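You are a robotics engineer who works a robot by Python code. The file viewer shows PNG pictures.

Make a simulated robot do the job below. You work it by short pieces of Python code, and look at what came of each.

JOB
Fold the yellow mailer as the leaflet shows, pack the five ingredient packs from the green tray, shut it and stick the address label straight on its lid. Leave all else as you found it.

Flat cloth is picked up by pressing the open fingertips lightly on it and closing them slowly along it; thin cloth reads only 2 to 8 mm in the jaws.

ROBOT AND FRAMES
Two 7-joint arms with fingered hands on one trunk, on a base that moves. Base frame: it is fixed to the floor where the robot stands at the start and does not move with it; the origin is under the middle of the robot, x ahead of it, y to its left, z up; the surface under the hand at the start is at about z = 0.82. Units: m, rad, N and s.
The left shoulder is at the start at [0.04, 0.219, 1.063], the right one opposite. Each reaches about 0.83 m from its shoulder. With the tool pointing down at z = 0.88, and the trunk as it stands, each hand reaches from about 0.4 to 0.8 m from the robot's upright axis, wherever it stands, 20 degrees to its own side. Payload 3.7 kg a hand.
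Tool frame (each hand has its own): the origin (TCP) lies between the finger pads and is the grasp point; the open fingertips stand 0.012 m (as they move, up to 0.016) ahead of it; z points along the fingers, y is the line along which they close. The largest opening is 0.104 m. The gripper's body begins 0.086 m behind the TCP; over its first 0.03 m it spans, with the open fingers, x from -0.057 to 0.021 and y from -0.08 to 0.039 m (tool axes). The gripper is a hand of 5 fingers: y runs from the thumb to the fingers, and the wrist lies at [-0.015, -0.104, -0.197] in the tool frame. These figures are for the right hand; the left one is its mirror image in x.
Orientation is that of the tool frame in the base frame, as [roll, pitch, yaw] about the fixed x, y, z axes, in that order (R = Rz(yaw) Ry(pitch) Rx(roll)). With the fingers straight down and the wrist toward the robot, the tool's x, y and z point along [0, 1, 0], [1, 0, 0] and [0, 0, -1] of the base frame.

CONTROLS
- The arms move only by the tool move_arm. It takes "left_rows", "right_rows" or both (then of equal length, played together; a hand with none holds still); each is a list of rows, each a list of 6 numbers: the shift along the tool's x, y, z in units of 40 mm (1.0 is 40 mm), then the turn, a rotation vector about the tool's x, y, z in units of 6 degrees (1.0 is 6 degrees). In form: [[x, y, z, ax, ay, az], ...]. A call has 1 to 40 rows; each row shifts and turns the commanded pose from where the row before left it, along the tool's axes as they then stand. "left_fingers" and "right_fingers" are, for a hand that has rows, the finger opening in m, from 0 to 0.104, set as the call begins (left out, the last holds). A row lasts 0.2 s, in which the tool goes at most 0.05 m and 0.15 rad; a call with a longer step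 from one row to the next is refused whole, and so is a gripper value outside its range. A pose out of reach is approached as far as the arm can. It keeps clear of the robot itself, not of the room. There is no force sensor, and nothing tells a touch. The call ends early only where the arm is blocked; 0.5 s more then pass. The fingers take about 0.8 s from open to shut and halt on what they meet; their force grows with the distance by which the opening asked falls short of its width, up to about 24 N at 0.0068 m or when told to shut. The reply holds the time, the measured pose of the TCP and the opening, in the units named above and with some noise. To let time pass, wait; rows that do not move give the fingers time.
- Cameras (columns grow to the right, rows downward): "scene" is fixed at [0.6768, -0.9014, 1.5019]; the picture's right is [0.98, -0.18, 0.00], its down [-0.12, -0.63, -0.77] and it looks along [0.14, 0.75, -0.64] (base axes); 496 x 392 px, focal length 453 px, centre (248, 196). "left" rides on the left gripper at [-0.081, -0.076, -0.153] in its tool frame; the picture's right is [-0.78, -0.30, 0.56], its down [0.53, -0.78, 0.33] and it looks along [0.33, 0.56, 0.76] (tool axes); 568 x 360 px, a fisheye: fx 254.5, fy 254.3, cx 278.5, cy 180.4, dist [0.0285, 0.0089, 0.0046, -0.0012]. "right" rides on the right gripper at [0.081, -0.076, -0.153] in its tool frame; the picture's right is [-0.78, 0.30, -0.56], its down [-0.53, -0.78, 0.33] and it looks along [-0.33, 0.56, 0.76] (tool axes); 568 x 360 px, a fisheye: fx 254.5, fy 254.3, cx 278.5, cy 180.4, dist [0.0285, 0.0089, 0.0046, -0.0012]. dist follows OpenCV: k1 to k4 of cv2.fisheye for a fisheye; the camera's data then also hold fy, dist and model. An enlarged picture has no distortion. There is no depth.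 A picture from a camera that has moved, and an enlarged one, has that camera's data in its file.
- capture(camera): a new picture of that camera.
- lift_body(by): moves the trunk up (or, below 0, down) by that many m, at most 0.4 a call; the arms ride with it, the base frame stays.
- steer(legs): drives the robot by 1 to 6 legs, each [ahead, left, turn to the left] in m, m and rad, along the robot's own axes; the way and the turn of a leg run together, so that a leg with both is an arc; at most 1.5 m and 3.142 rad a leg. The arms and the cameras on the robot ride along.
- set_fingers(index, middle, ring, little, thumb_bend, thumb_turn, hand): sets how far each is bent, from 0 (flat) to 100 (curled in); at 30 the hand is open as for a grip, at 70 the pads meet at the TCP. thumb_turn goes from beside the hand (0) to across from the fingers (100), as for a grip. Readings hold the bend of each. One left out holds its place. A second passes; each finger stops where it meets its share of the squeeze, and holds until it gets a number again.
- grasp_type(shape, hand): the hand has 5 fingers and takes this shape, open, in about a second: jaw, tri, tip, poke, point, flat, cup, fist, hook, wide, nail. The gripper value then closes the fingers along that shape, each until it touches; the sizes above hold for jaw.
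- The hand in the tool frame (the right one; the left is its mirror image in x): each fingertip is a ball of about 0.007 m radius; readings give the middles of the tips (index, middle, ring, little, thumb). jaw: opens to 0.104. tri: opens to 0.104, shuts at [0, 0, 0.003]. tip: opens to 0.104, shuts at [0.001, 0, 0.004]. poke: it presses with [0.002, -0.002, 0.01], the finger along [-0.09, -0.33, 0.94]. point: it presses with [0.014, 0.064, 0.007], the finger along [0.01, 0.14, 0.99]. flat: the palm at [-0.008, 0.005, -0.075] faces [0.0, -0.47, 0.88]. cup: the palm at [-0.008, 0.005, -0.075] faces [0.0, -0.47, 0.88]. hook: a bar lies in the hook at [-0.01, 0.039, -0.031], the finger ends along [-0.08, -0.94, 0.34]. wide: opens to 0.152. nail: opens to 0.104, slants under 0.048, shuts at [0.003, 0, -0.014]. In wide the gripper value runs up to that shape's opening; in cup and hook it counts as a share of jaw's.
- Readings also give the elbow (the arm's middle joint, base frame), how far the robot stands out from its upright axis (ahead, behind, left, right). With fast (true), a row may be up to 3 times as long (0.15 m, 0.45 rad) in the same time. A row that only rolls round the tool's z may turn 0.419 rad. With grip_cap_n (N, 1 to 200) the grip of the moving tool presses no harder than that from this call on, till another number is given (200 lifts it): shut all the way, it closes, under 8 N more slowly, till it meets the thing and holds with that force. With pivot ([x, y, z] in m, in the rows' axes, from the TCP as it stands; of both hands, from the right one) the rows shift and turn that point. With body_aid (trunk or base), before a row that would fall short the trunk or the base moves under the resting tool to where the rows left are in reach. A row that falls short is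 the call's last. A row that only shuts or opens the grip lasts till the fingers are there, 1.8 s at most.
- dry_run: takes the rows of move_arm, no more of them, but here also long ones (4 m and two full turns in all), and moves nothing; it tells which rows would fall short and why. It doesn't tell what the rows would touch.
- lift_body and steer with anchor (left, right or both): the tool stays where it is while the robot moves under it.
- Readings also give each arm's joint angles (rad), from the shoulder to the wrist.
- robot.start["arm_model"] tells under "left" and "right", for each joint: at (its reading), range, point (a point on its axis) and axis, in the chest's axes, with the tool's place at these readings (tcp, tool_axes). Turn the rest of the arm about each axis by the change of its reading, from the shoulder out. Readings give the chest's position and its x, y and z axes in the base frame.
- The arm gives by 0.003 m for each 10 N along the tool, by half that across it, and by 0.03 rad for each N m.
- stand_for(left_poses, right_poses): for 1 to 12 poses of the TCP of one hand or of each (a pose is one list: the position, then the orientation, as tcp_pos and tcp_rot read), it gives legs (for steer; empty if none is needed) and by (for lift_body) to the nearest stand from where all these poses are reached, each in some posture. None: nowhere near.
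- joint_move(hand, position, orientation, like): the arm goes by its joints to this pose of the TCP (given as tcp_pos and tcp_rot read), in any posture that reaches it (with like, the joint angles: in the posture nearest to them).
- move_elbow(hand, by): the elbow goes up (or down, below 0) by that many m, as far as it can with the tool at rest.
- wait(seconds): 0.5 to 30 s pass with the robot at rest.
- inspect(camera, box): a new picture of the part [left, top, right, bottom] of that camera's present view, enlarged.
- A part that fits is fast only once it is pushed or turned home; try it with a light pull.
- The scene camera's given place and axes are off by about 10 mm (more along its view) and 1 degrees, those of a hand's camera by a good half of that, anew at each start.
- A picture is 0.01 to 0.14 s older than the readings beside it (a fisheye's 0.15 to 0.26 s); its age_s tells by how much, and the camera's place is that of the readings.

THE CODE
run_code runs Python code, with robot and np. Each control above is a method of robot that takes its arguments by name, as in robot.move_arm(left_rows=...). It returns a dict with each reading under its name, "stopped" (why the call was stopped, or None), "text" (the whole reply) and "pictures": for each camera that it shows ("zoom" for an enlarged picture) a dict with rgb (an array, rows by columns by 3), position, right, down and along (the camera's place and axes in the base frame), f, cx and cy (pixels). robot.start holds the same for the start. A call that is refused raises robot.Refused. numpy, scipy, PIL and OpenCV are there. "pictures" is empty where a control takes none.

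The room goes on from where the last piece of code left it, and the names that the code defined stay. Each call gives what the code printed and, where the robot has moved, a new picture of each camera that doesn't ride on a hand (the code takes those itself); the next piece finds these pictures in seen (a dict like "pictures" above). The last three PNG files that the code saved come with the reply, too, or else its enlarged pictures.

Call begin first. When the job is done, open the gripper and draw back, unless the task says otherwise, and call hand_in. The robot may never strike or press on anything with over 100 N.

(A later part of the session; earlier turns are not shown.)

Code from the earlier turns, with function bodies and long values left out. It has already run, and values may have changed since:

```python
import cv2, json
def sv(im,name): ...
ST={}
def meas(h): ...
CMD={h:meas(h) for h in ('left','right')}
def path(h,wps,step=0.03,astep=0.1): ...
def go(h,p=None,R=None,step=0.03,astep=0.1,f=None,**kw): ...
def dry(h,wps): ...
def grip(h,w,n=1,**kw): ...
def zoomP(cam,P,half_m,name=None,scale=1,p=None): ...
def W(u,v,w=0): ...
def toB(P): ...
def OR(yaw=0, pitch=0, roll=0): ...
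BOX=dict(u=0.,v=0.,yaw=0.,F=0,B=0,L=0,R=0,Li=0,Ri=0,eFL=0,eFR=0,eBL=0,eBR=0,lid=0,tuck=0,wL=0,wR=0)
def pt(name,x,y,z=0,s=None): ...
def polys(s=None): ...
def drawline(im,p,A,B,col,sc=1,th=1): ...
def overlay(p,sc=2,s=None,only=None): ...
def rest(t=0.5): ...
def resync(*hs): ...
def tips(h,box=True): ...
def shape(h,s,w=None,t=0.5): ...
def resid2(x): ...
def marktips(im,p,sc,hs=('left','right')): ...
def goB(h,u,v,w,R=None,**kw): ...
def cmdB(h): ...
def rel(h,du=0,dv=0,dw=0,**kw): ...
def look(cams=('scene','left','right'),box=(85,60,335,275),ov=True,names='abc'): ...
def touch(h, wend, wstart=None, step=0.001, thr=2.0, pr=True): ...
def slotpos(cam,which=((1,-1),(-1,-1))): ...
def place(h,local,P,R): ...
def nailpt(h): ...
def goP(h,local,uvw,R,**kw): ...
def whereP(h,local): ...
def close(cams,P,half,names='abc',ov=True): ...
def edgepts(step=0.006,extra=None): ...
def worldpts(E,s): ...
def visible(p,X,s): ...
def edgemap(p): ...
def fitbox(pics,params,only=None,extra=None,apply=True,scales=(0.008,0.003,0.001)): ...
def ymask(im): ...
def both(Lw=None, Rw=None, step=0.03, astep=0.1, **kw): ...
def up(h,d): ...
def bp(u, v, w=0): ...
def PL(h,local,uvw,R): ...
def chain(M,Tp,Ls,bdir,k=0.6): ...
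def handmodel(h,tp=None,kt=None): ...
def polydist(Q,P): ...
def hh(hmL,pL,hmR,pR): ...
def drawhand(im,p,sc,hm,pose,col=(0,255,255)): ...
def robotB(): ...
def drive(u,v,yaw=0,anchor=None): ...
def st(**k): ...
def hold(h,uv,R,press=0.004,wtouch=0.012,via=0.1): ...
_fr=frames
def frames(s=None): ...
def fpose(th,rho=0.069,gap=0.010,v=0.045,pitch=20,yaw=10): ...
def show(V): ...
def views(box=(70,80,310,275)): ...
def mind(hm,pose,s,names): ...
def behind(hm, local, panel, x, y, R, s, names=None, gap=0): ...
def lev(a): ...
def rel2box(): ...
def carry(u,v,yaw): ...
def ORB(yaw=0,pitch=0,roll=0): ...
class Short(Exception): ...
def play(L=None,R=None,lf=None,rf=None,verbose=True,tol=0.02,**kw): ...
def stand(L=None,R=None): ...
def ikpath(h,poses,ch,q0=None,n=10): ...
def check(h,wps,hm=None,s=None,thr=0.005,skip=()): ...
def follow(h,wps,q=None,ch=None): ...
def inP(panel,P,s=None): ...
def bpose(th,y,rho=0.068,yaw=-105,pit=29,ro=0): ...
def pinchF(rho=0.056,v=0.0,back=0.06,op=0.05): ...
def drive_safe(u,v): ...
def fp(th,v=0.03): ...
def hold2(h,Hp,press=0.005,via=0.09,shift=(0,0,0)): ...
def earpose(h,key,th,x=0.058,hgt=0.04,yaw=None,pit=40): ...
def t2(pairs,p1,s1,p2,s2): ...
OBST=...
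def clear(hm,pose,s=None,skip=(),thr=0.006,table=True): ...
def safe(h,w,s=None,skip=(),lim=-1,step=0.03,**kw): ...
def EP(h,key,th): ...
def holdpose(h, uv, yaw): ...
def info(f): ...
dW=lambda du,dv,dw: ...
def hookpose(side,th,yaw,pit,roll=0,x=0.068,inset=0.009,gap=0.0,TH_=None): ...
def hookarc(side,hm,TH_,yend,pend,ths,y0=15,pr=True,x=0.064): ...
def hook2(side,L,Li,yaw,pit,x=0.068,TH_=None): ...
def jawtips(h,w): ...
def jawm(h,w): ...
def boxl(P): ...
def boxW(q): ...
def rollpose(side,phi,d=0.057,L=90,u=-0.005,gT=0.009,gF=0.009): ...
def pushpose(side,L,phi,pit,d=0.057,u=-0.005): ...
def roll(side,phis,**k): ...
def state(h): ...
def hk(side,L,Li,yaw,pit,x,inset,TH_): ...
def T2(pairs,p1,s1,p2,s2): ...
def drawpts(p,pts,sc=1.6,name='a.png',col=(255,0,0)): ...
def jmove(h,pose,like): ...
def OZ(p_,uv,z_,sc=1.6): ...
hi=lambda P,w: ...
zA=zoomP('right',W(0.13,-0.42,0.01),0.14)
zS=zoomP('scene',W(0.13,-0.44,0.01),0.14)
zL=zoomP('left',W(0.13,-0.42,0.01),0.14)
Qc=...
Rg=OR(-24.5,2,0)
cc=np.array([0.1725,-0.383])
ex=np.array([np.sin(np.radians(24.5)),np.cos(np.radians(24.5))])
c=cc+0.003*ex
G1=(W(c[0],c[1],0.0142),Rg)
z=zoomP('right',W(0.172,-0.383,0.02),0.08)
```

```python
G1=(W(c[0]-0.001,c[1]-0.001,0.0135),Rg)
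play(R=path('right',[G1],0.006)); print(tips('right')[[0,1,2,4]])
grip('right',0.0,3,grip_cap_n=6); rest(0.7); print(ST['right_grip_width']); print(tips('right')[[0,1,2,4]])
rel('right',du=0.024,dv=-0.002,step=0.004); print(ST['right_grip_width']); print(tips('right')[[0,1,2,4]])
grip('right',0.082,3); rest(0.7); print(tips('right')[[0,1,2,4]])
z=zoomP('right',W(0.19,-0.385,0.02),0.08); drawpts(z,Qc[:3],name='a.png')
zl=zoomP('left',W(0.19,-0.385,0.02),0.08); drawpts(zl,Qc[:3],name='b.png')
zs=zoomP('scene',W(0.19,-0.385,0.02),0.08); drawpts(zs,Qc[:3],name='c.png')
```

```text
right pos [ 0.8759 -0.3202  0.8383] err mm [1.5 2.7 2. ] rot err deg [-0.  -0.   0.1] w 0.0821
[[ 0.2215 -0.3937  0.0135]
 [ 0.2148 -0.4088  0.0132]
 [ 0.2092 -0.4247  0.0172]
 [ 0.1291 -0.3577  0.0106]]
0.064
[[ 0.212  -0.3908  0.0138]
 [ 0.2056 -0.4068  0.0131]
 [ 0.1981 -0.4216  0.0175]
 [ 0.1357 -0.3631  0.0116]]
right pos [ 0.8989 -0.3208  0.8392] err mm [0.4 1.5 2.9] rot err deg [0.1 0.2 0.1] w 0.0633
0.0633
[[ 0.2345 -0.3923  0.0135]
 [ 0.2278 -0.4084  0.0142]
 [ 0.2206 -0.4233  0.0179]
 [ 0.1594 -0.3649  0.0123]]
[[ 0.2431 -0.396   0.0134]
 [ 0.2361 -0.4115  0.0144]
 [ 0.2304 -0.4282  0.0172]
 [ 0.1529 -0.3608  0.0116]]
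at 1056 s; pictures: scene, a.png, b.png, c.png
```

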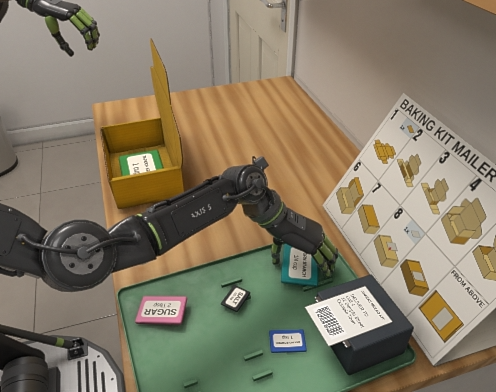

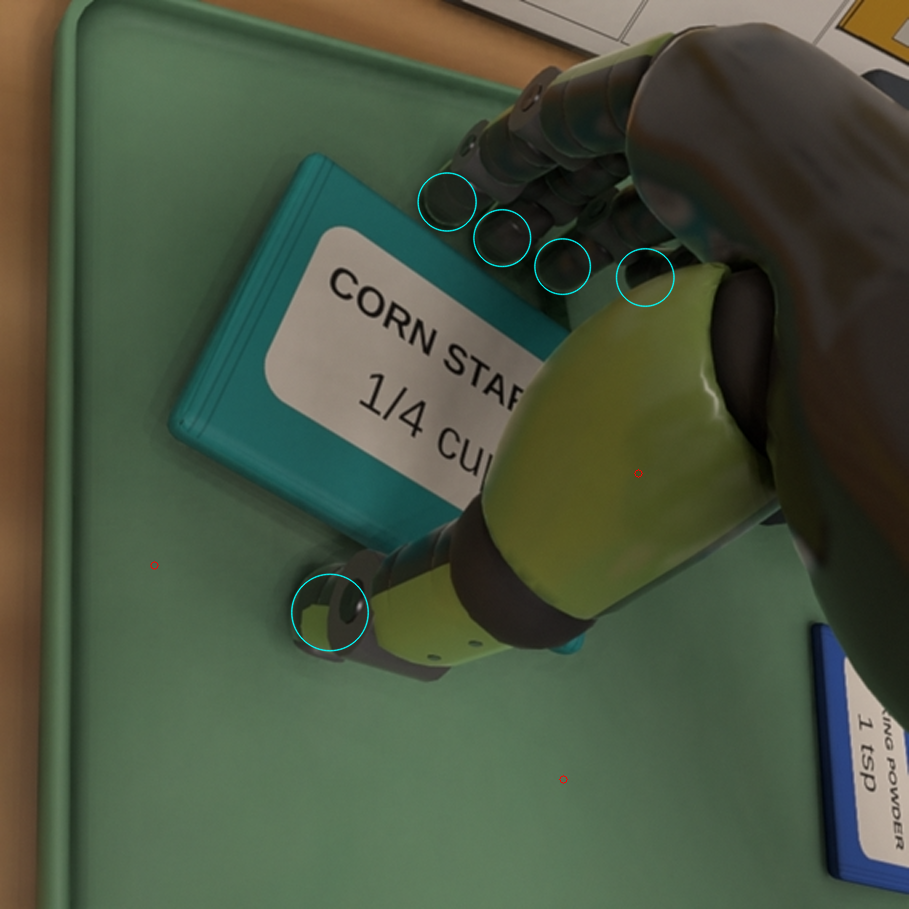

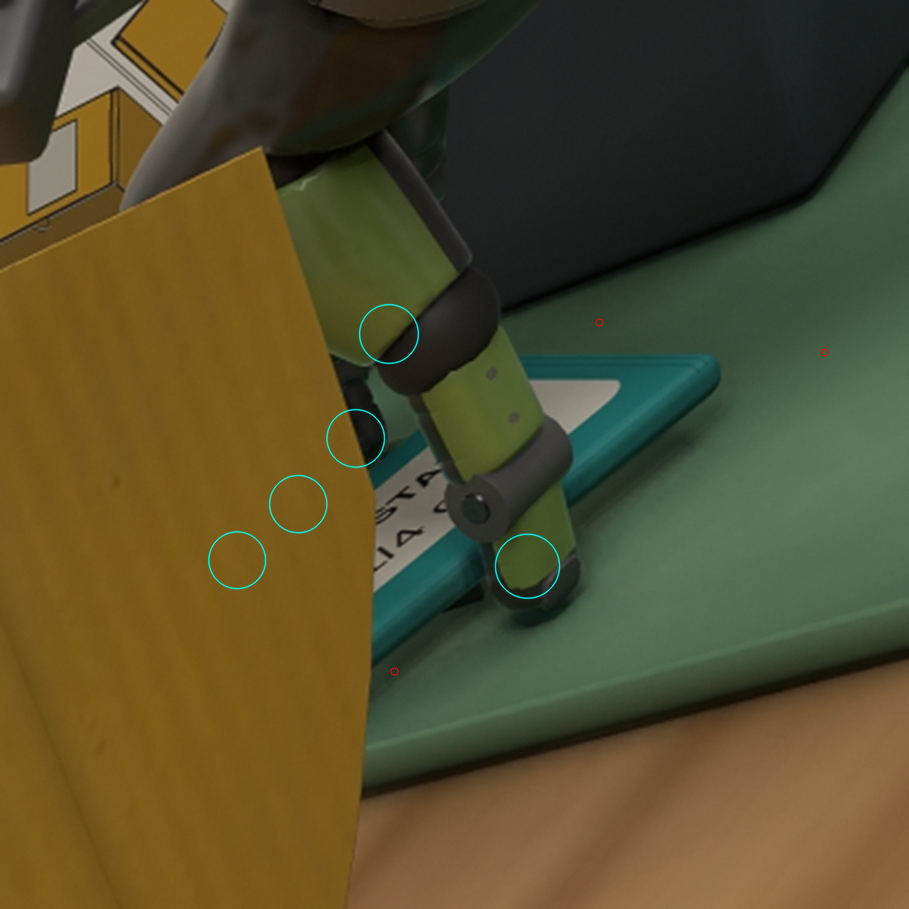

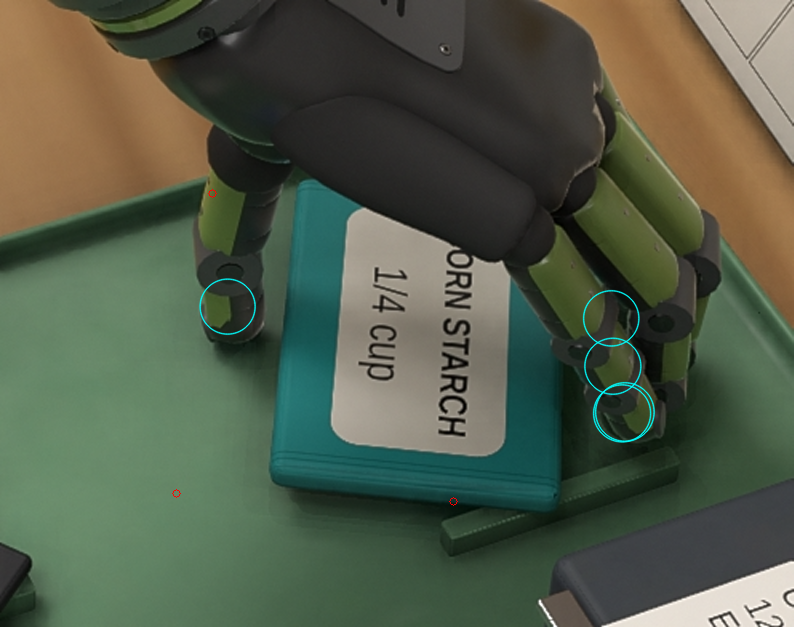

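```python
Rg=OR(-24.5,-0.5,0)
p,R=CMD['right']
play(R=path('right',[(p+dW(-0.001,0.001,-0.002),Rg)],0.004)); print(tips('right')[[0,1,2,4]])
grip('right',0.0,3,grip_cap_n=12); rest(0.7); print(ST['right_grip_width']); print(tips('right')[[0,1,2,4]])
rel('right',dw=0.025,step=0.004); rest(0.7); print(ST['right_grip_width']); print(tips('right')[[0,1,2,4]])
z=zoomP('right',W(0.195,-0.385,0.035),0.08); drawpts(z,Qc[:3],name='a.png')
zs=zoomP('scene',W(0.195,-0.385,0.035),0.08); drawpts(zs,Qc[:3],name='b.png')
```

```text
right pos [ 0.8985 -0.3198  0.8358] err mm [1.1 1.6 1.5] rot err deg [-0.  -0.3  0. ] w 0.0801
[[ 0.2427 -0.395   0.0086]
 [ 0.2358 -0.4105  0.0096]
 [ 0.2301 -0.4273  0.0123]
 [ 0.1524 -0.36    0.0105]]
0.064
[[ 0.2361 -0.3919  0.0091]
 [ 0.229  -0.4076  0.0093]
 [ 0.2224 -0.423   0.013 ]
 [ 0.1609 -0.3642  0.0098]]
right pos [ 0.8969 -0.3201  0.861 ] err mm [-0.5  1.3  1.7] rot err deg [-0.  -0.3  0. ] w 0.064
0.064
[[ 0.2346 -0.3916  0.0343]
 [ 0.2275 -0.4073  0.0345]
 [ 0.2209 -0.4228  0.0382]
 [ 0.1595 -0.3639  0.035 ]]
at 1061 s; pictures: scene, a.png, b.png
```

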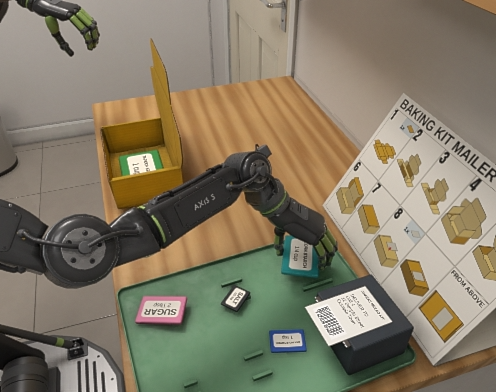

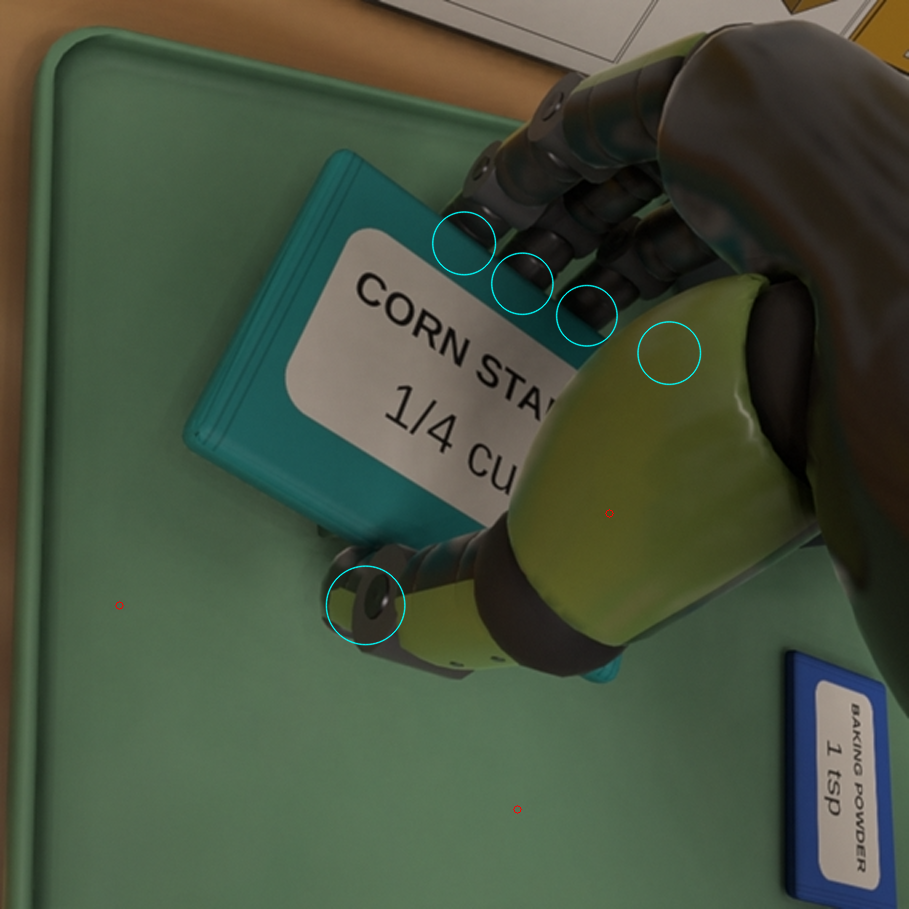

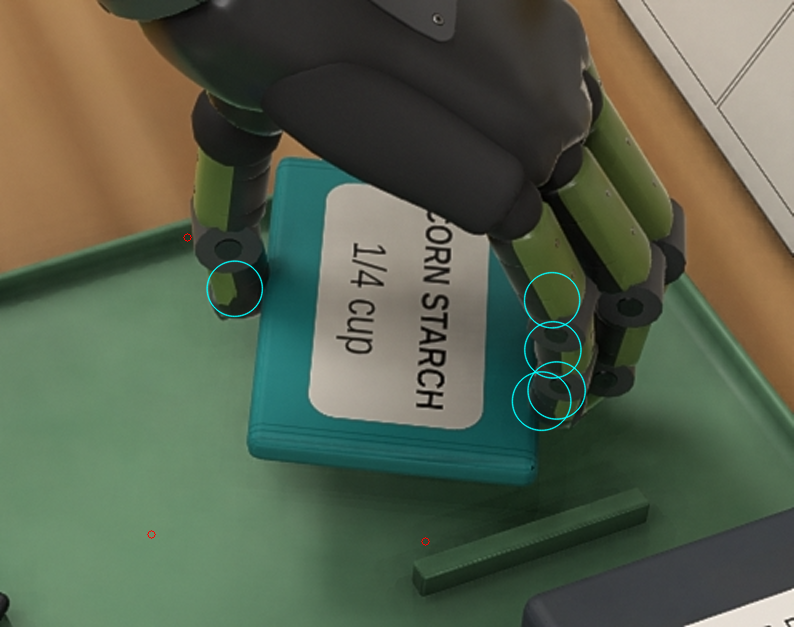

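```python
def plan_place(h,uvw,yaw,local=(0,0,0.0035),via=(-0.02,-0.27),H=0.125,back=0.012):
    Pb=place(h,local,boxW(uvw),ORB(yaw,0,0))
    Pa=hi(place(h,local,boxW((uvw[0]-back,uvw[1],uvw[2])),ORB(yaw,0,0)),H)
    Pm=PL(h,(0,0,0),(via[0]-0.05,via[1],H),ORB(yaw*0.7,0,0))
    return [Pm,Pa,hi(Pb,0.10),Pb]
for yaw in [90,60]:
    w=[hi(CMD['right'],0.08)]+plan_place('right',(-0.003,0.044,0.025),yaw,local=(-0.003,0,0.0035))
    print(yaw,check('right',w),dry('right',w)[:250])
print(cmdB('left'))
```

```text
90 {'middle2-Li': 2.5, 'middle1-Li': 1.8} every row is in reach
right fingertips at the last pose, as now bent (base frame): [[0.582, 0.145, 0.85], [0.599, 0.147, 0.85], [0.616, 0.149, 0.854], [0.631, 0.147, 0.866], [0.598, 0.066, 0.851]]
60 {} every row is in reach
right fingertips at the last pose, as now bent (base frame): [[0.603, 0.147, 0.85], [0.619, 0.14, 0.85], [0.635, 0.133, 0.854], [0.647, 0.124, 0.866], [0.577, 0.071, 0.851]]
[-0.149   0.2711  0.2437]
at 1061 s; pictures: scene
```

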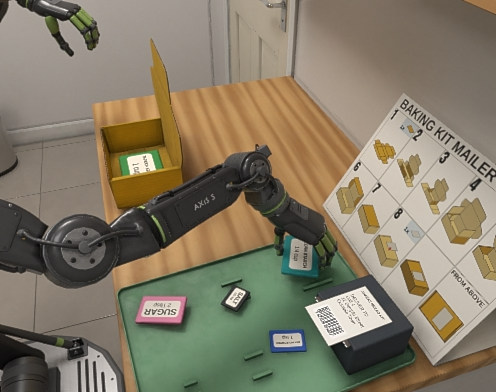

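```python
w=[hi(CMD['right'],0.08)]+plan_place('right',(-0.003,0.035,0.0265),90,local=(-0.003,0,0.0035))
print(check('right',w))
play(R=path('right',w[:-1],0.015,0.06)); print(ST['right_grip_width'])
play(R=path('right',w[-1:],0.008)); print(tips('right')[[0,1,2,4]])
for k in range(4):
    if (meas('right')[0]-CMD['right'][0])[2]>0.002 or tips('right')[[0,1,4],2].min()<0.024: break
    go('right',CMD['right'][0]+[0,0,-0.0015],verbose=False)
print(tips('right')[[0,1,2,4]])
grip('right',0.078,3); rest(0.5)
play(R=path('right',[hi(CMD['right'],0.05),w[-2],w[-3]],0.01))
look(cams=('scene','right'))
```

```text
{}
right pos [0.5954 0.0988 0.9262] err mm [2.3 3.2 3.4] rot err deg [ 0.3  0.  -0.4] w 0.0631
0.0631
right pos [0.5962 0.1007 0.8551] err mm [3.1 5.1 2.3] rot err deg [ 0.3  0.  -0.4] w 0.0631
[[-0.0629  0.1109  0.0284]
 [-0.0459  0.111   0.028 ]
 [-0.0301  0.1106  0.0326]
 [-0.0568  0.031   0.0285]]
[[-0.0629  0.1109  0.0284]
 [-0.0459  0.111   0.028 ]
 [-0.0301  0.1106  0.0326]
 [-0.0568  0.031   0.0285]]
right pos [0.5824 0.0972 0.9512] err mm [1.2 3.  3.4] rot err deg [ 0.3  0.  -0.4] w 0.0782
at 1080 s; pictures: scene, a.png, b.png
```

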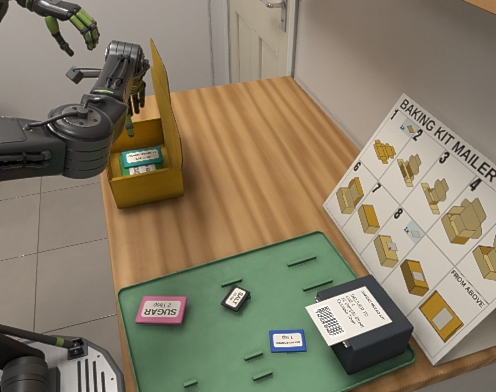

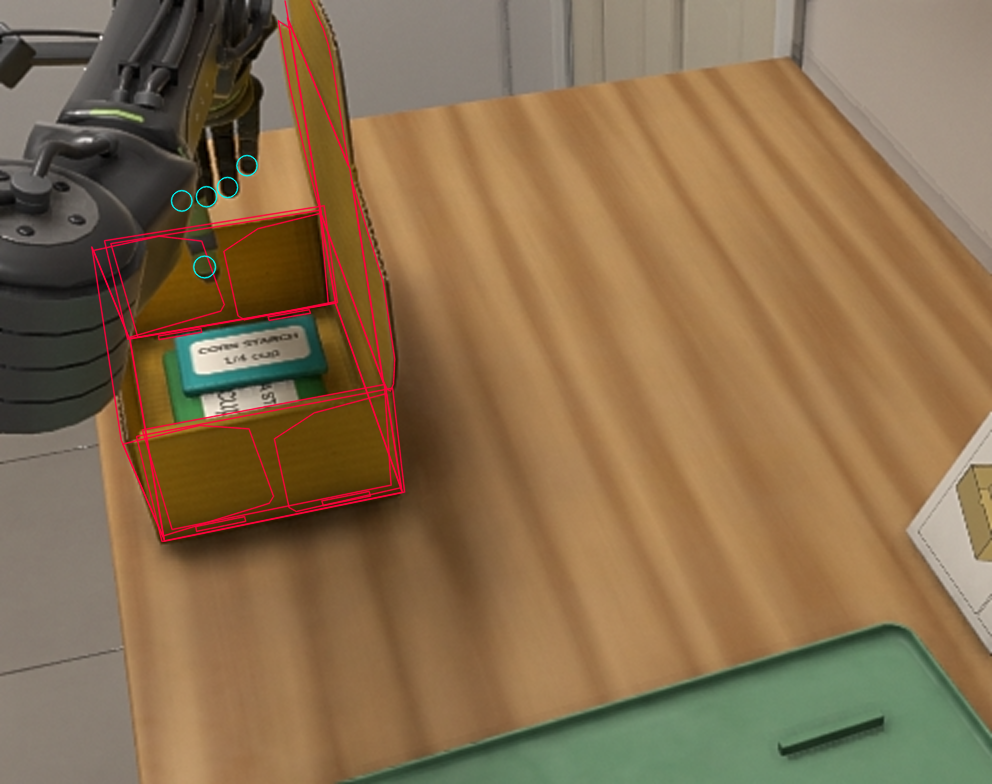

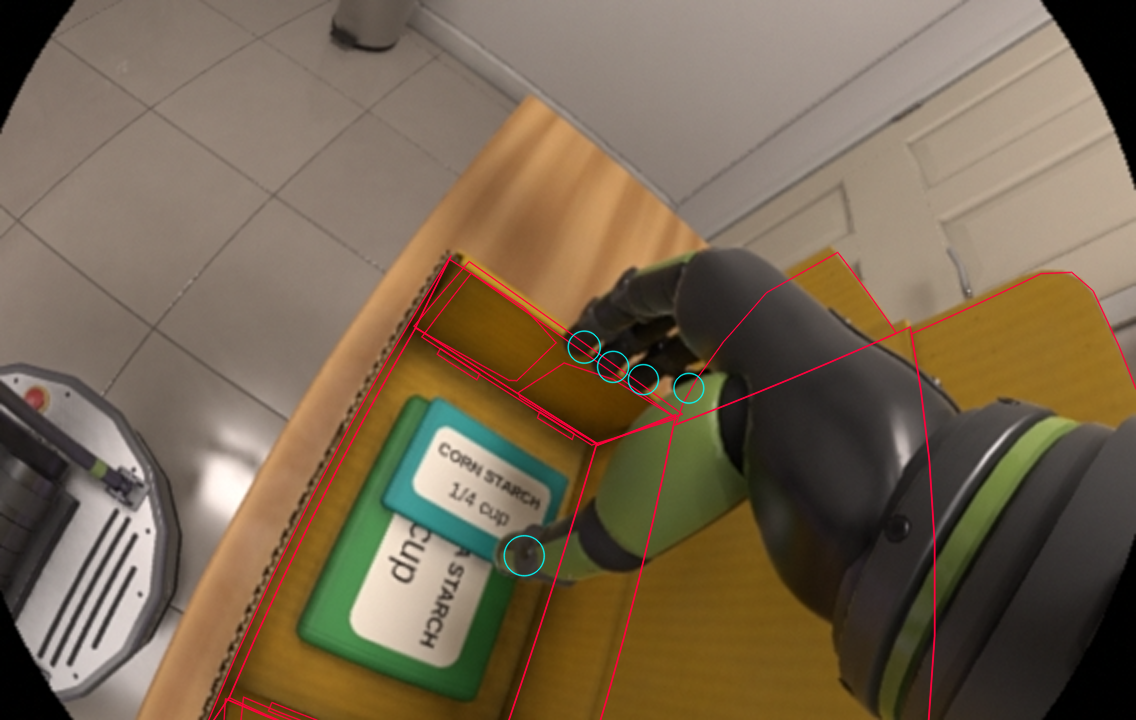

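```python
resync('right')
safe('right',[PL('right',(0,0,0),(-0.07,-0.27,0.13),OR(70,0,0))],step=0.02)
Rg=OR(66,0,0)
grip('right',0.072,2)
safe('right',[PL('right',(0,0,0),(-0.075,-0.414,0.07),Rg)],step=0.02)
zA=zoomP('right',W(-0.083,-0.41,0.015),0.075); drawpts(zA,[(-0.110,-0.369,.012),(-0.036,-0.403,.023),(-0.057,-0.452,.019),(-0.132,-0.418,.007)],name='a.png')
zL=zoomP('left',W(-0.083,-0.41,0.015),0.075); drawpts(zL,[(-0.110,-0.369,.012),(-0.036,-0.403,.023),(-0.057,-0.452,.019),(-0.132,-0.418,.007)],name='b.png')
```

```text
right pos [ 0.6222 -0.2414  0.9521] err mm [ 1.4 -2.1 -0.7] rot err deg [-0.2 -0.2  0.4] w 0.0782
right pos [ 0.633  -0.3847  0.8951] err mm [ 1.1 -1.7  2.3] rot err deg [-0.1  0.   0.3] w 0.074
at 1088 s; pictures: scene, a.png, b.png
```

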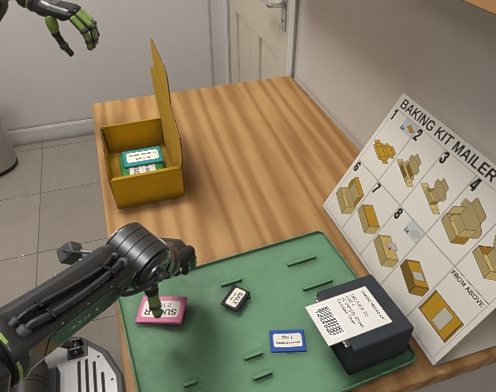

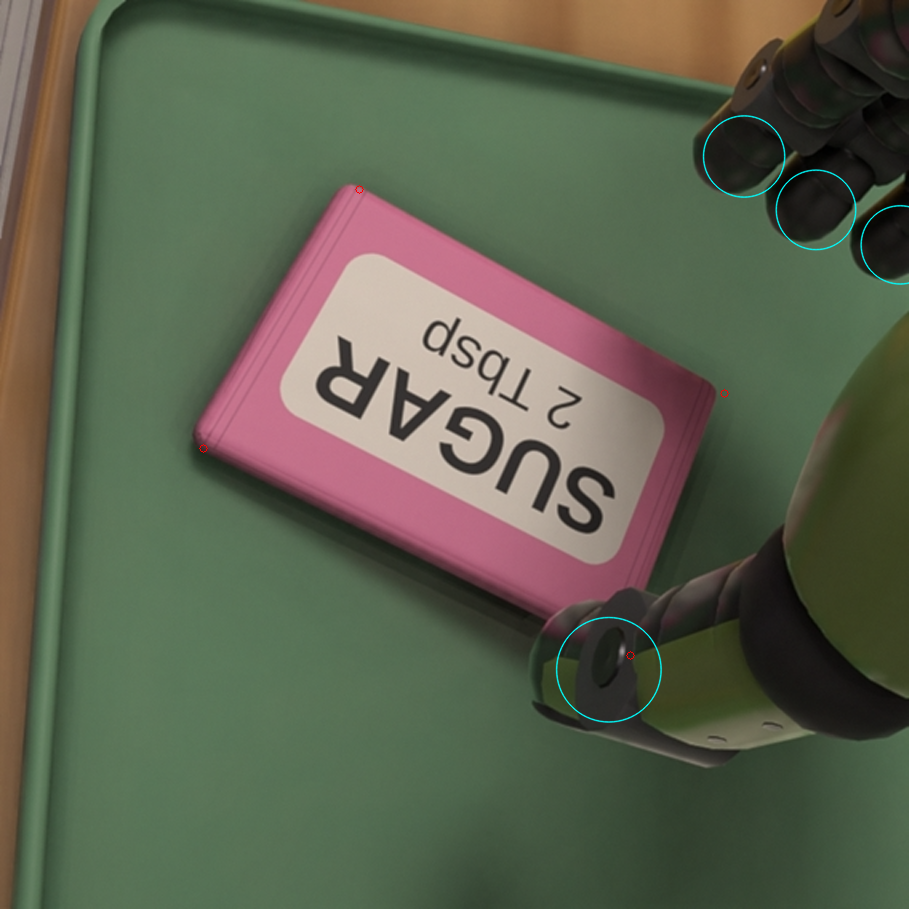

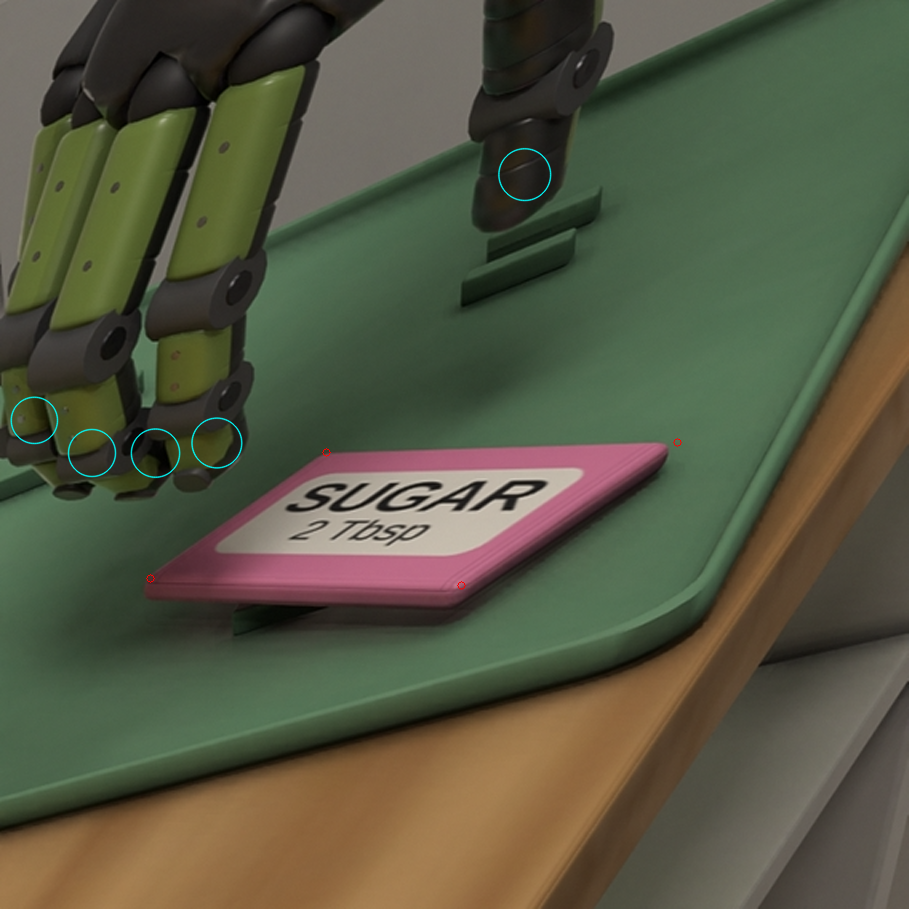

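```python
def down_to(h,wt,idx=(0,1,4),maxit=8):
    for k in range(maxit):
        rest(0.5); t=tips(h)[list(idx),2].min()
        if t<=wt+0.0006: break
        go(h,CMD[h][0]+[0,0,-min(0.004,t-wt)],verbose=False)
    print('down',tips(h)[:,2],np.round((meas(h)[0]-CMD[h][0])*1000,1))
Rg=OR(66,1,0)
play(R=path('right',[PL('right',(0,0,0),(-0.0765,-0.4125,0.017),Rg)],0.008))
down_to('right',0.009)
grip('right',0.0,3,grip_cap_n=10); rest(0.7); print(ST['right_grip_width']); print(tips('right')[[0,1,2,4]])
rel('right',dw=0.025,step=0.004); rest(0.7); print(ST['right_grip_width']); print(tips('right')[[0,1,2,4]])
z=zoomP('right',W(-0.08,-0.41,0.035),0.075); drawpts(z,Qc[:1],name='a.png')
zL=zoomP('left',W(-0.08,-0.41,0.03),0.075); drawpts(zL,Qc[:1],name='b.png')
```

```text
right pos [ 0.633  -0.3821  0.8399] err mm [ 2.8 -0.4  0.1] rot err deg [-0.4 -0.2  0.3] w 0.074
down [0.0095 0.0097 0.0139 0.0267 0.0094] [ 2.  -1.7  2.1]
0.0438
[[-0.0708 -0.393   0.0103]
 [-0.0534 -0.3943  0.01  ]
 [-0.0414 -0.407   0.0134]
 [-0.089  -0.4471  0.0101]]
right pos [ 0.6316 -0.3835  0.86  ] err mm [ 1.4 -1.8  1.2] rot err deg [-0.4 -0.3  0.3] w 0.0052
0.0026
[[-0.0794 -0.4118  0.033 ]
 [-0.0648 -0.4167  0.032 ]
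 [-0.0441 -0.4114  0.0363]
 [-0.0845 -0.4305  0.0322]]
at 1097 s; pictures: scene, a.png, b.png
```

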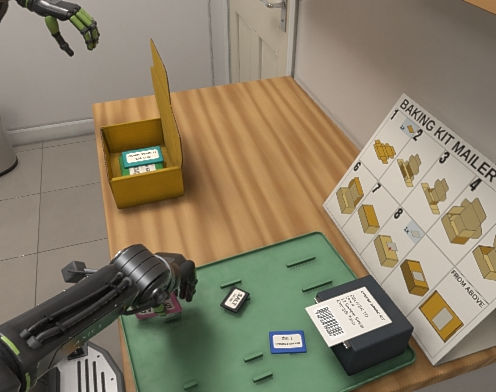

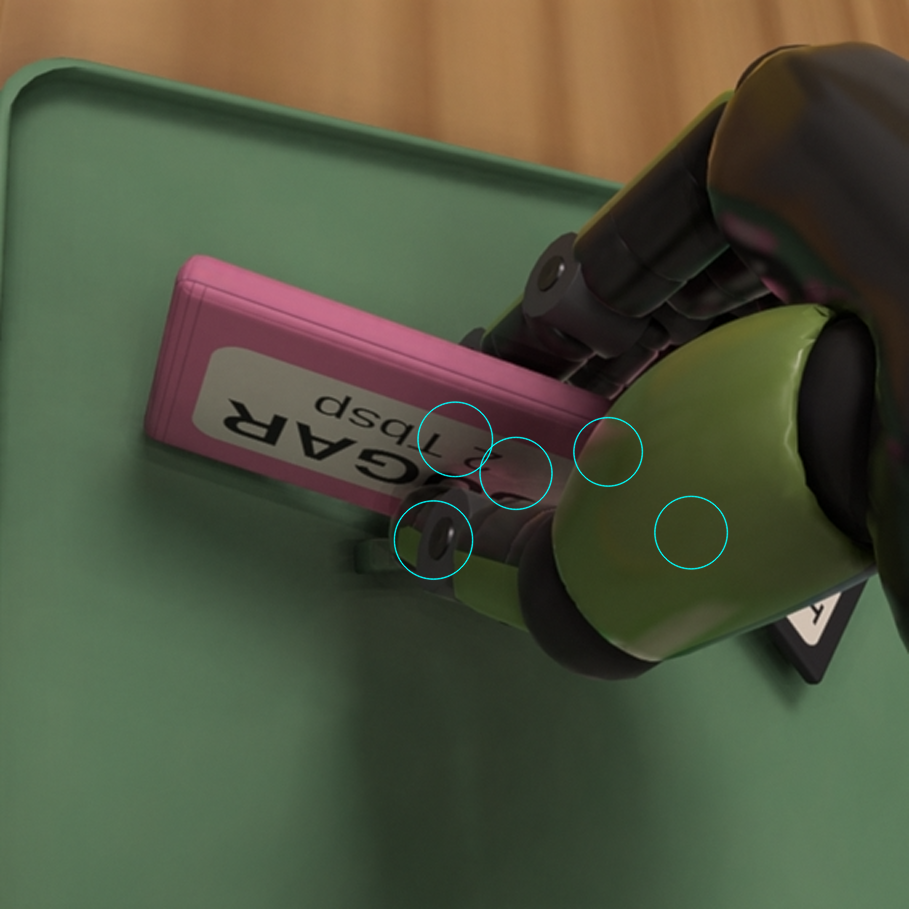

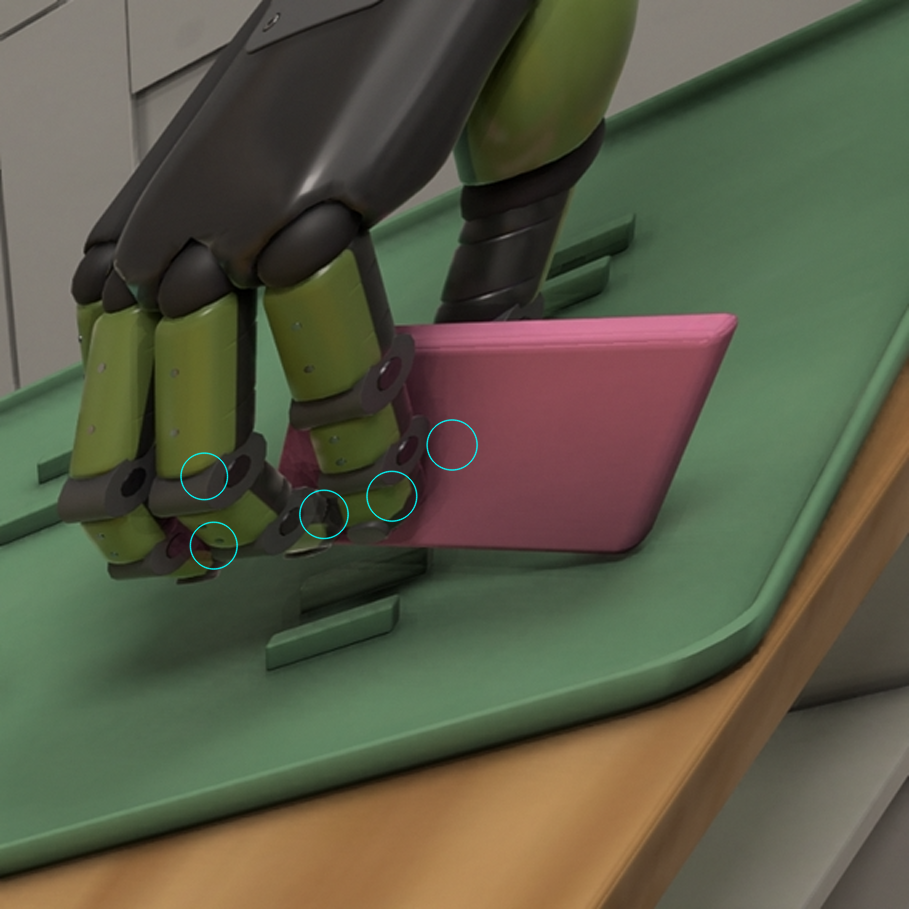

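```python
grip('right',0.0,2,grip_cap_n=16)
rel('right',dw=0.03,step=0.006); rest(0.7); print(ST['right_grip_width']); print(tips('right'))
z=zoomP('right',W(-0.08,-0.41,0.06),0.075); drawpts(z,Qc[:1],name='a.png')
zL=zoomP('left',W(-0.08,-0.41,0.06),0.075); drawpts(zL,Qc[:1],name='b.png')
zs=zoomP('scene',W(-0.08,-0.41,0.06),0.075); drawpts(zs,Qc[:1],name='c.png')
```

```text
right pos [ 0.6328 -0.383   0.8904] err mm [ 2.6 -1.3  1.6] rot err deg [-0.3 -0.3  0.3] w 0.0
0.0
[[-0.08   -0.4112  0.065 ]
 [-0.0637 -0.4171  0.064 ]
 [-0.0441 -0.4136  0.0679]
 [-0.0351 -0.429   0.08  ]
 [-0.0831 -0.4293  0.0653]]
at 1100 s; pictures: scene, a.png, b.png, c.png
```

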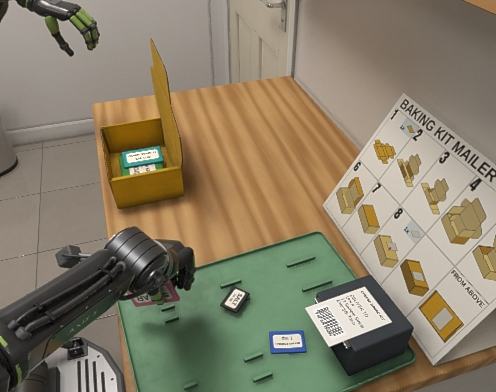

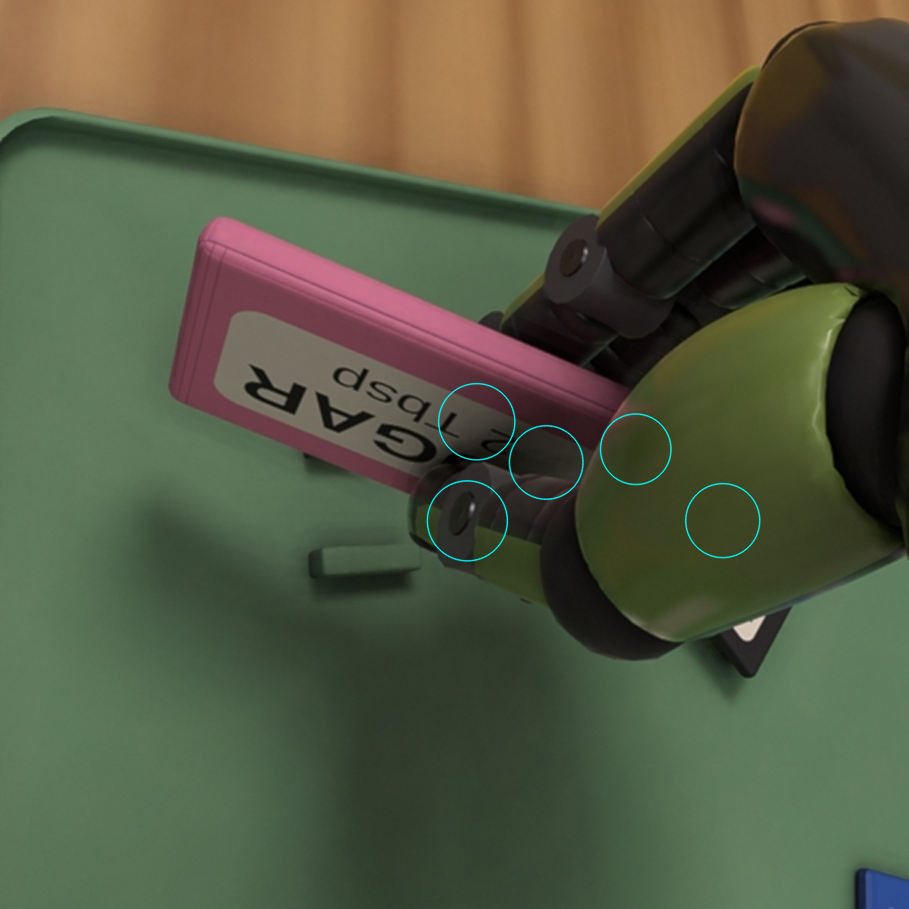

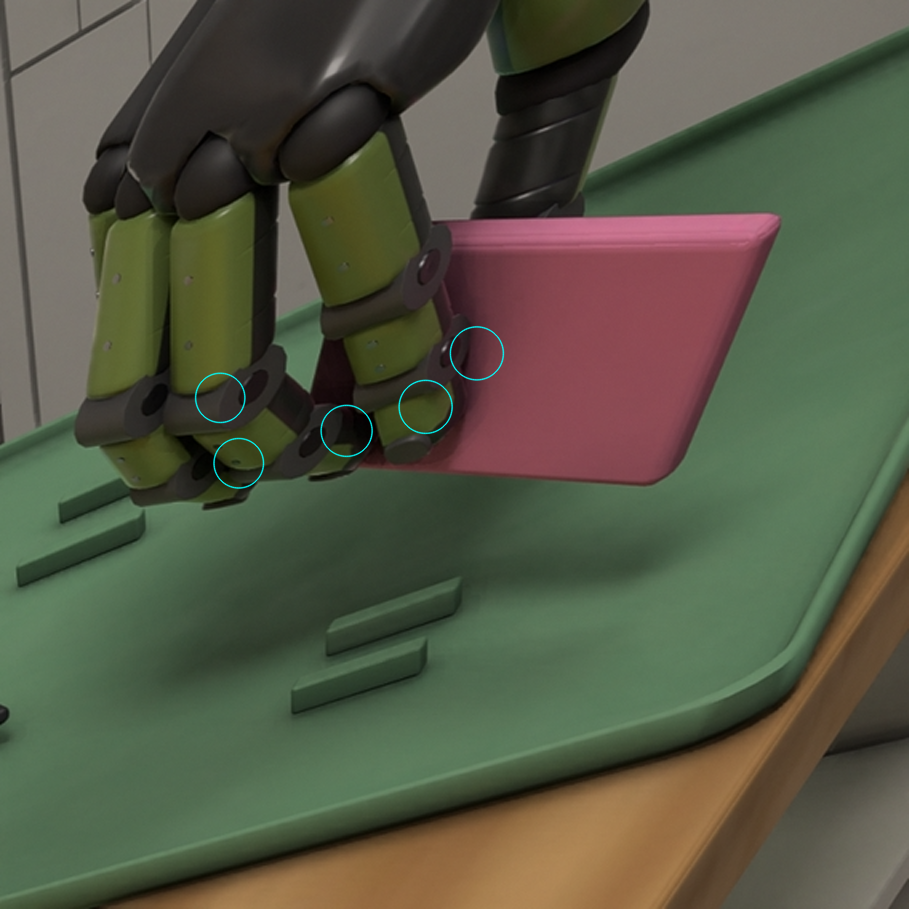

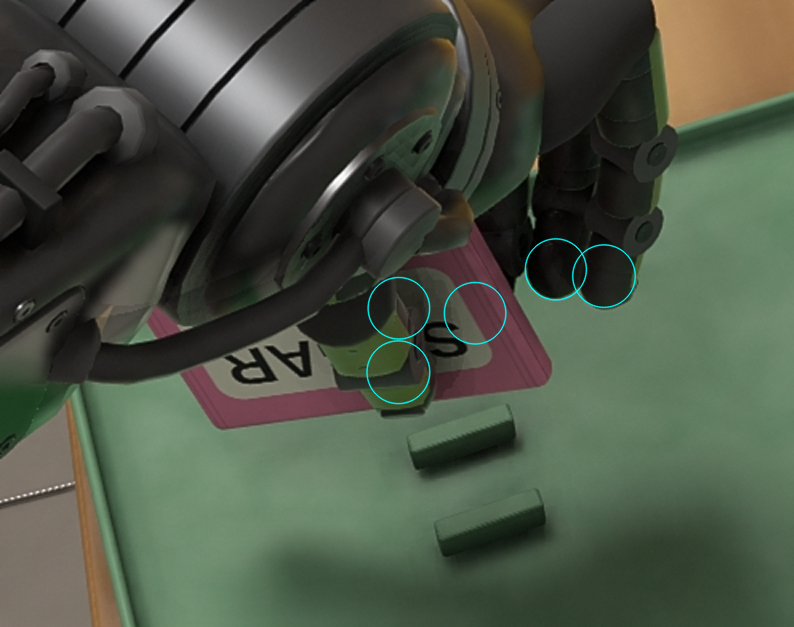

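```python
Q1=T2([((212,226),(768,228)),((174,391),(662,478))],z,1.6,zL,1.6)
Q2=T2([((174,391),(220,426)),((245,385),(231,350))],z,1.6,zs,1.6)
p,R=meas('right')
loc=lambda q:R.T@(W(*q)-p)
A_,B_=loc(Q1[0]),loc((Q1[1]+Q2[0])/2)
print(A_,B_,np.linalg.norm(A_-B_))
# back-bottom corner: on scene ray at 0.083 from B
o,d=zs['position'],None
best=min(((abs(np.linalg.norm(OZ(zs,(549,383),w_)-Q2[0])-0.083)+5*abs(np.dot(OZ(zs,(549,383),w_)-Q2[0],(Q1[0]-Q1[1])/0.053)),w_) for w_ in np.arange(0.03,0.09,0.001)))
C_=loc(OZ(zs,(549,383),best[1])); print(best,C_)
```

```text
[-0.1378 -0.392   0.0829] [0.5 0.5]
   [-0.1243 -0.4021  0.0316] [1.2 1.2]
   [-0.1247 -0.4014  0.0282] [0.3 0.3]
   [-0.1197 -0.4057  0.0561] [2. 2.]
[ 0.0669 -0.0049 -0.0157] [ 0.0511 -0.0092  0.0373] 0.055510124525031325
(np.float64(0.0022629032353118674), np.float64(0.05400000000000002)) [-0.029  -0.0084  0.0136]
at 1100 s; pictures: none, as the robot has not moved
```

```python
def sugarpose(yaw,pit,rol,uvw): return place('right',B_,boxW(uvw),ORB(yaw,pit,rol))
for a in [(82,-15,6),(82,-20,6),(78,-15,8)]:
    Pb=sugarpose(*a,(-0.046,-0.058,0.019))
    cs=[boxl(Pb[0]+Pb[1]@q).round(3) for q in (A_,B_,C_,A_+C_-B_)]
    Pa=hi(Pb,0.15); Pm=PL('right',(0,0,0),(-0.07,-0.27,0.15),OR(75,0,0))
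    w=[hi(CMD['right'],0.12),Pm,Pa,Pb]
    print(a,cs,boxl(Pb[0]).round(3),check('right',w),clear(jawm('right',0.06),Pb,thr=0.005),dry('right',w)[:120])
```

```text
Traceback (most recent call last):
  File "code39", line 5, in frames
    s=s or BOX; Fm=_fr(s); t=s.get('tilt',0); dz=s.get('w',0); ro=s.get('roll',0)
                   ~~~^^^
  File "code19", line 13, in frames
    Fm['F']=b@hinge((-A_,0,0),(-1,0,0),s['F']); Fm['B']=b@hinge((A_,0,0),(1,0,0),s['B'])
              ~~~~~^^^^^^^^^^^^^^^^^^^^^^^^^^^
  File "code19", line 8, in hinge
    return T(R@Ry(-deg),o)
  File "code19", line 4, in T
    M=np.eye(4); M[:3,:3]=R; M[:3,3]=t; return M
                             ~^^^^^^
ValueError: setting an array element with a sequence. The requested array would exceed the maximum number of dimension of 1.
at 1100 s; pictures: none, as the robot has not moved
```

```python
sA,sB,sC=A_.copy(),B_.copy(),C_.copy()
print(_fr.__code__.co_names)
import types
users={}
for k,v in list(globals().items()):
    if isinstance(v,types.FunctionType):
        def names(c):
            s=set(c.co_names)
            for x in c.co_consts:
                if hasattr(x,'co_names'): s|=names(x)
            return s
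        for n in ('A_','B_','C_'):
            if n in names(v.__code__): users.setdefault(n,[]).append(k)
print(users)
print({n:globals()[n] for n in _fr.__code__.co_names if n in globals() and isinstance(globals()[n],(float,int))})
```

```text
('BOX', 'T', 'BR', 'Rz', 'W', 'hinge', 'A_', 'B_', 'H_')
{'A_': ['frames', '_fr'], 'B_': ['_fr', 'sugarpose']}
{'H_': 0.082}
at 1100 s; pictures: none, as the robot has not moved
```

```python
A_=0.0765; B_=0.12
def sugarpose(yaw,pit,rol,uvw): return place('right',sB,boxW(uvw),ORB(yaw,pit,rol))
for a in [(82,-15,6),(82,-20,6),(78,-15,8)]:
    Pb=sugarpose(*a,(-0.046,-0.058,0.019))
    cs=[boxl(Pb[0]+Pb[1]@q).round(3) for q in (sA,sB,sC,sA+sC-sB)]
    Pa=hi(Pb,0.15); Pm=PL('right',(0,0,0),(-0.07,-0.27,0.15),OR(75,0,0))
    w=[hi(CMD['right'],0.12),Pm,Pa,Pb]
    print(a,cs,boxl(Pb[0]).round(3),check('right',w),clear(jawm('right',0.06),Pb,thr=0.005),dry('right',w)[:120])
```

```text
(82, -15, 6) [array([-0.054, -0.039,  0.07 ]), array([-0.046, -0.058,  0.019]), array([ 0.036, -0.065,  0.033]), array([ 0.028, -0.045,  0.085])] [ 0.011 -0.049  0.047] {'palm-lid': -8.5, 'little1-lid': -6.0, 'palm-tuck': -6.1, 'palm-wR': 4.6, 'wrist-tuck': -18.9, 'little2-lid': 2.1, 'wrist-lid': -12.2, 'wrist-wR': -6.1, 'little1-B': 4.1} {'little2-B': 2.7, 'little1-B': 1.6, 'palm-lid': -5.5, 'wrist-lid': -12.2, 'little2-lid': 3.1, 'little1-lid': -3.0, 'wrist-tuck': -18.1, 'wrist-wR': -6.1} every row is in reach
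right fingertips at the last pose, as now bent (base frame): [[0.613, 0.013, 0.868], [0.631, 0.013
(82, -20, 6) [array([-0.053, -0.034,  0.069]), array([-0.046, -0.058,  0.019]), array([ 0.036, -0.064,  0.033]), array([ 0.029, -0.04 ,  0.083])] [ 0.011 -0.046  0.046] {'palm-lid': -9.6, 'palm-tuck': -6.3, 'palm-wR': 3.4, 'little1-lid': -7.1, 'wrist-tuck': -22.3, 'little2-lid': 1.5, 'wrist-lid': -14.7, 'little2-B': 4.6, 'little1-B': 2.6, 'wrist-wR': 4.0} {'little2-B': 2.2, 'little1-B': 0.2, 'palm-lid': -6.5, 'wrist-lid': -14.7, 'little2-lid': 4.9, 'little1-lid': -4.0, 'wrist-tuck': -21.1, 'wrist-wR': 4.0} every row is in reach
right fingertips at the last pose, as now bent (base frame): [[0.613, 0.015, 0.866], [0.631, 0.015
(78, -15, 8) [array([-0.05 , -0.038,  0.071]), array([-0.046, -0.058,  0.019]), array([ 0.036, -0.071,  0.031]), array([ 0.031, -0.052,  0.082])] [ 0.012 -0.053  0.045] {'palm-wR': -1.4, 'little1-wR': 1.7, 'palm-lid': -12.1, 'little1-lid': -9.4, 'palm-tuck': -10.0, 'little1-tuck': 4.7, 'little2-lid': -1.7, 'wrist-tuck': -22.4, 'ring1-lid': 1.6, 'wrist-lid': -16.4, 'wrist-wR': -13.7, 'little2-B': 1.4, 'little1-B': -0.7} {'little3-B': 2.5, 'little2-B': -2.2, 'little1-B': -3.8, 'little2-lid': 0.3, 'palm-lid': -11.2, 'little1-lid': -8.8, 'ring1-lid': 4.7, 'wrist-lid': -16.4, 'wrist-tuck': -21.5, 'wrist-wR': -13.7} every row is in reach
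right fingertips at the last pose, as now bent (base frame): [[0.615, 0.009, 0.866], [0.633, 0.008
at 1100 s; pictures: scene
```

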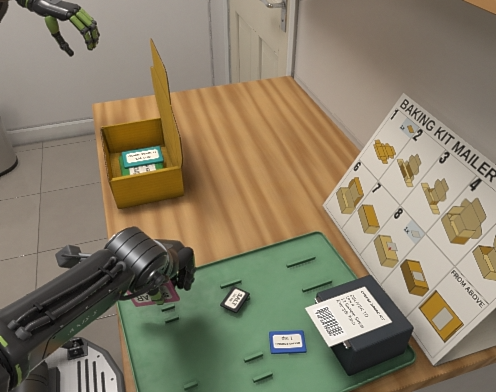

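```python
Pb=sugarpose(90,-14,0,(-0.052,-0.058,0.0185))
cs=[boxl(Pb[0]+Pb[1]@q).round(3) for q in (sA,sB,sC,sA+sC-sB)]
Pa=hi(Pb,0.15); Pa=(Pa[0]+dW(-0.012,0,0),Pa[1]); Pm=PL('right',(0,0,0),(-0.08,-0.27,0.15),OR(80,0,0))
w=[hi(CMD['right'],0.12),Pm,Pa,hi(Pb,0.125),Pb]
print(cs,boxl(Pb[0]).round(3),check('right',w),clear(jawm('right',0.06),Pb,thr=0.005),dry('right',w)[:120])
c=check('right',w)
if min(list(c.values())+[9])>-1:
    play(R=path('right',w[:-1],0.015,0.06)); play(R=path('right',[hi(Pb,boxl(Pb[0])[2]+0.01)],0.01))
    look(cams=('scene','right'))
```

```text
[array([-0.068, -0.041,  0.069]), array([-0.052, -0.058,  0.018]), array([ 0.028, -0.052,  0.041]), array([ 0.012, -0.035,  0.092])] [-0.001 -0.04   0.052] {} {} every row is in reach
right fingertips at the last pose, as now bent (base frame): [[0.601, 0.019, 0.872], [0.619, 0.022
right pos [0.6065 0.0202 0.9461] err mm [-0.7 -1.5 -1.7] rot err deg [ 0.1 -0.2  0.1] w 0.0
right pos [0.6088 0.02   0.8842] err mm [ 1.6 -1.7 -1.1] rot err deg [-0.2 -0.1  0.1] w 0.0
at 1110 s; pictures: scene, a.png, b.png
```

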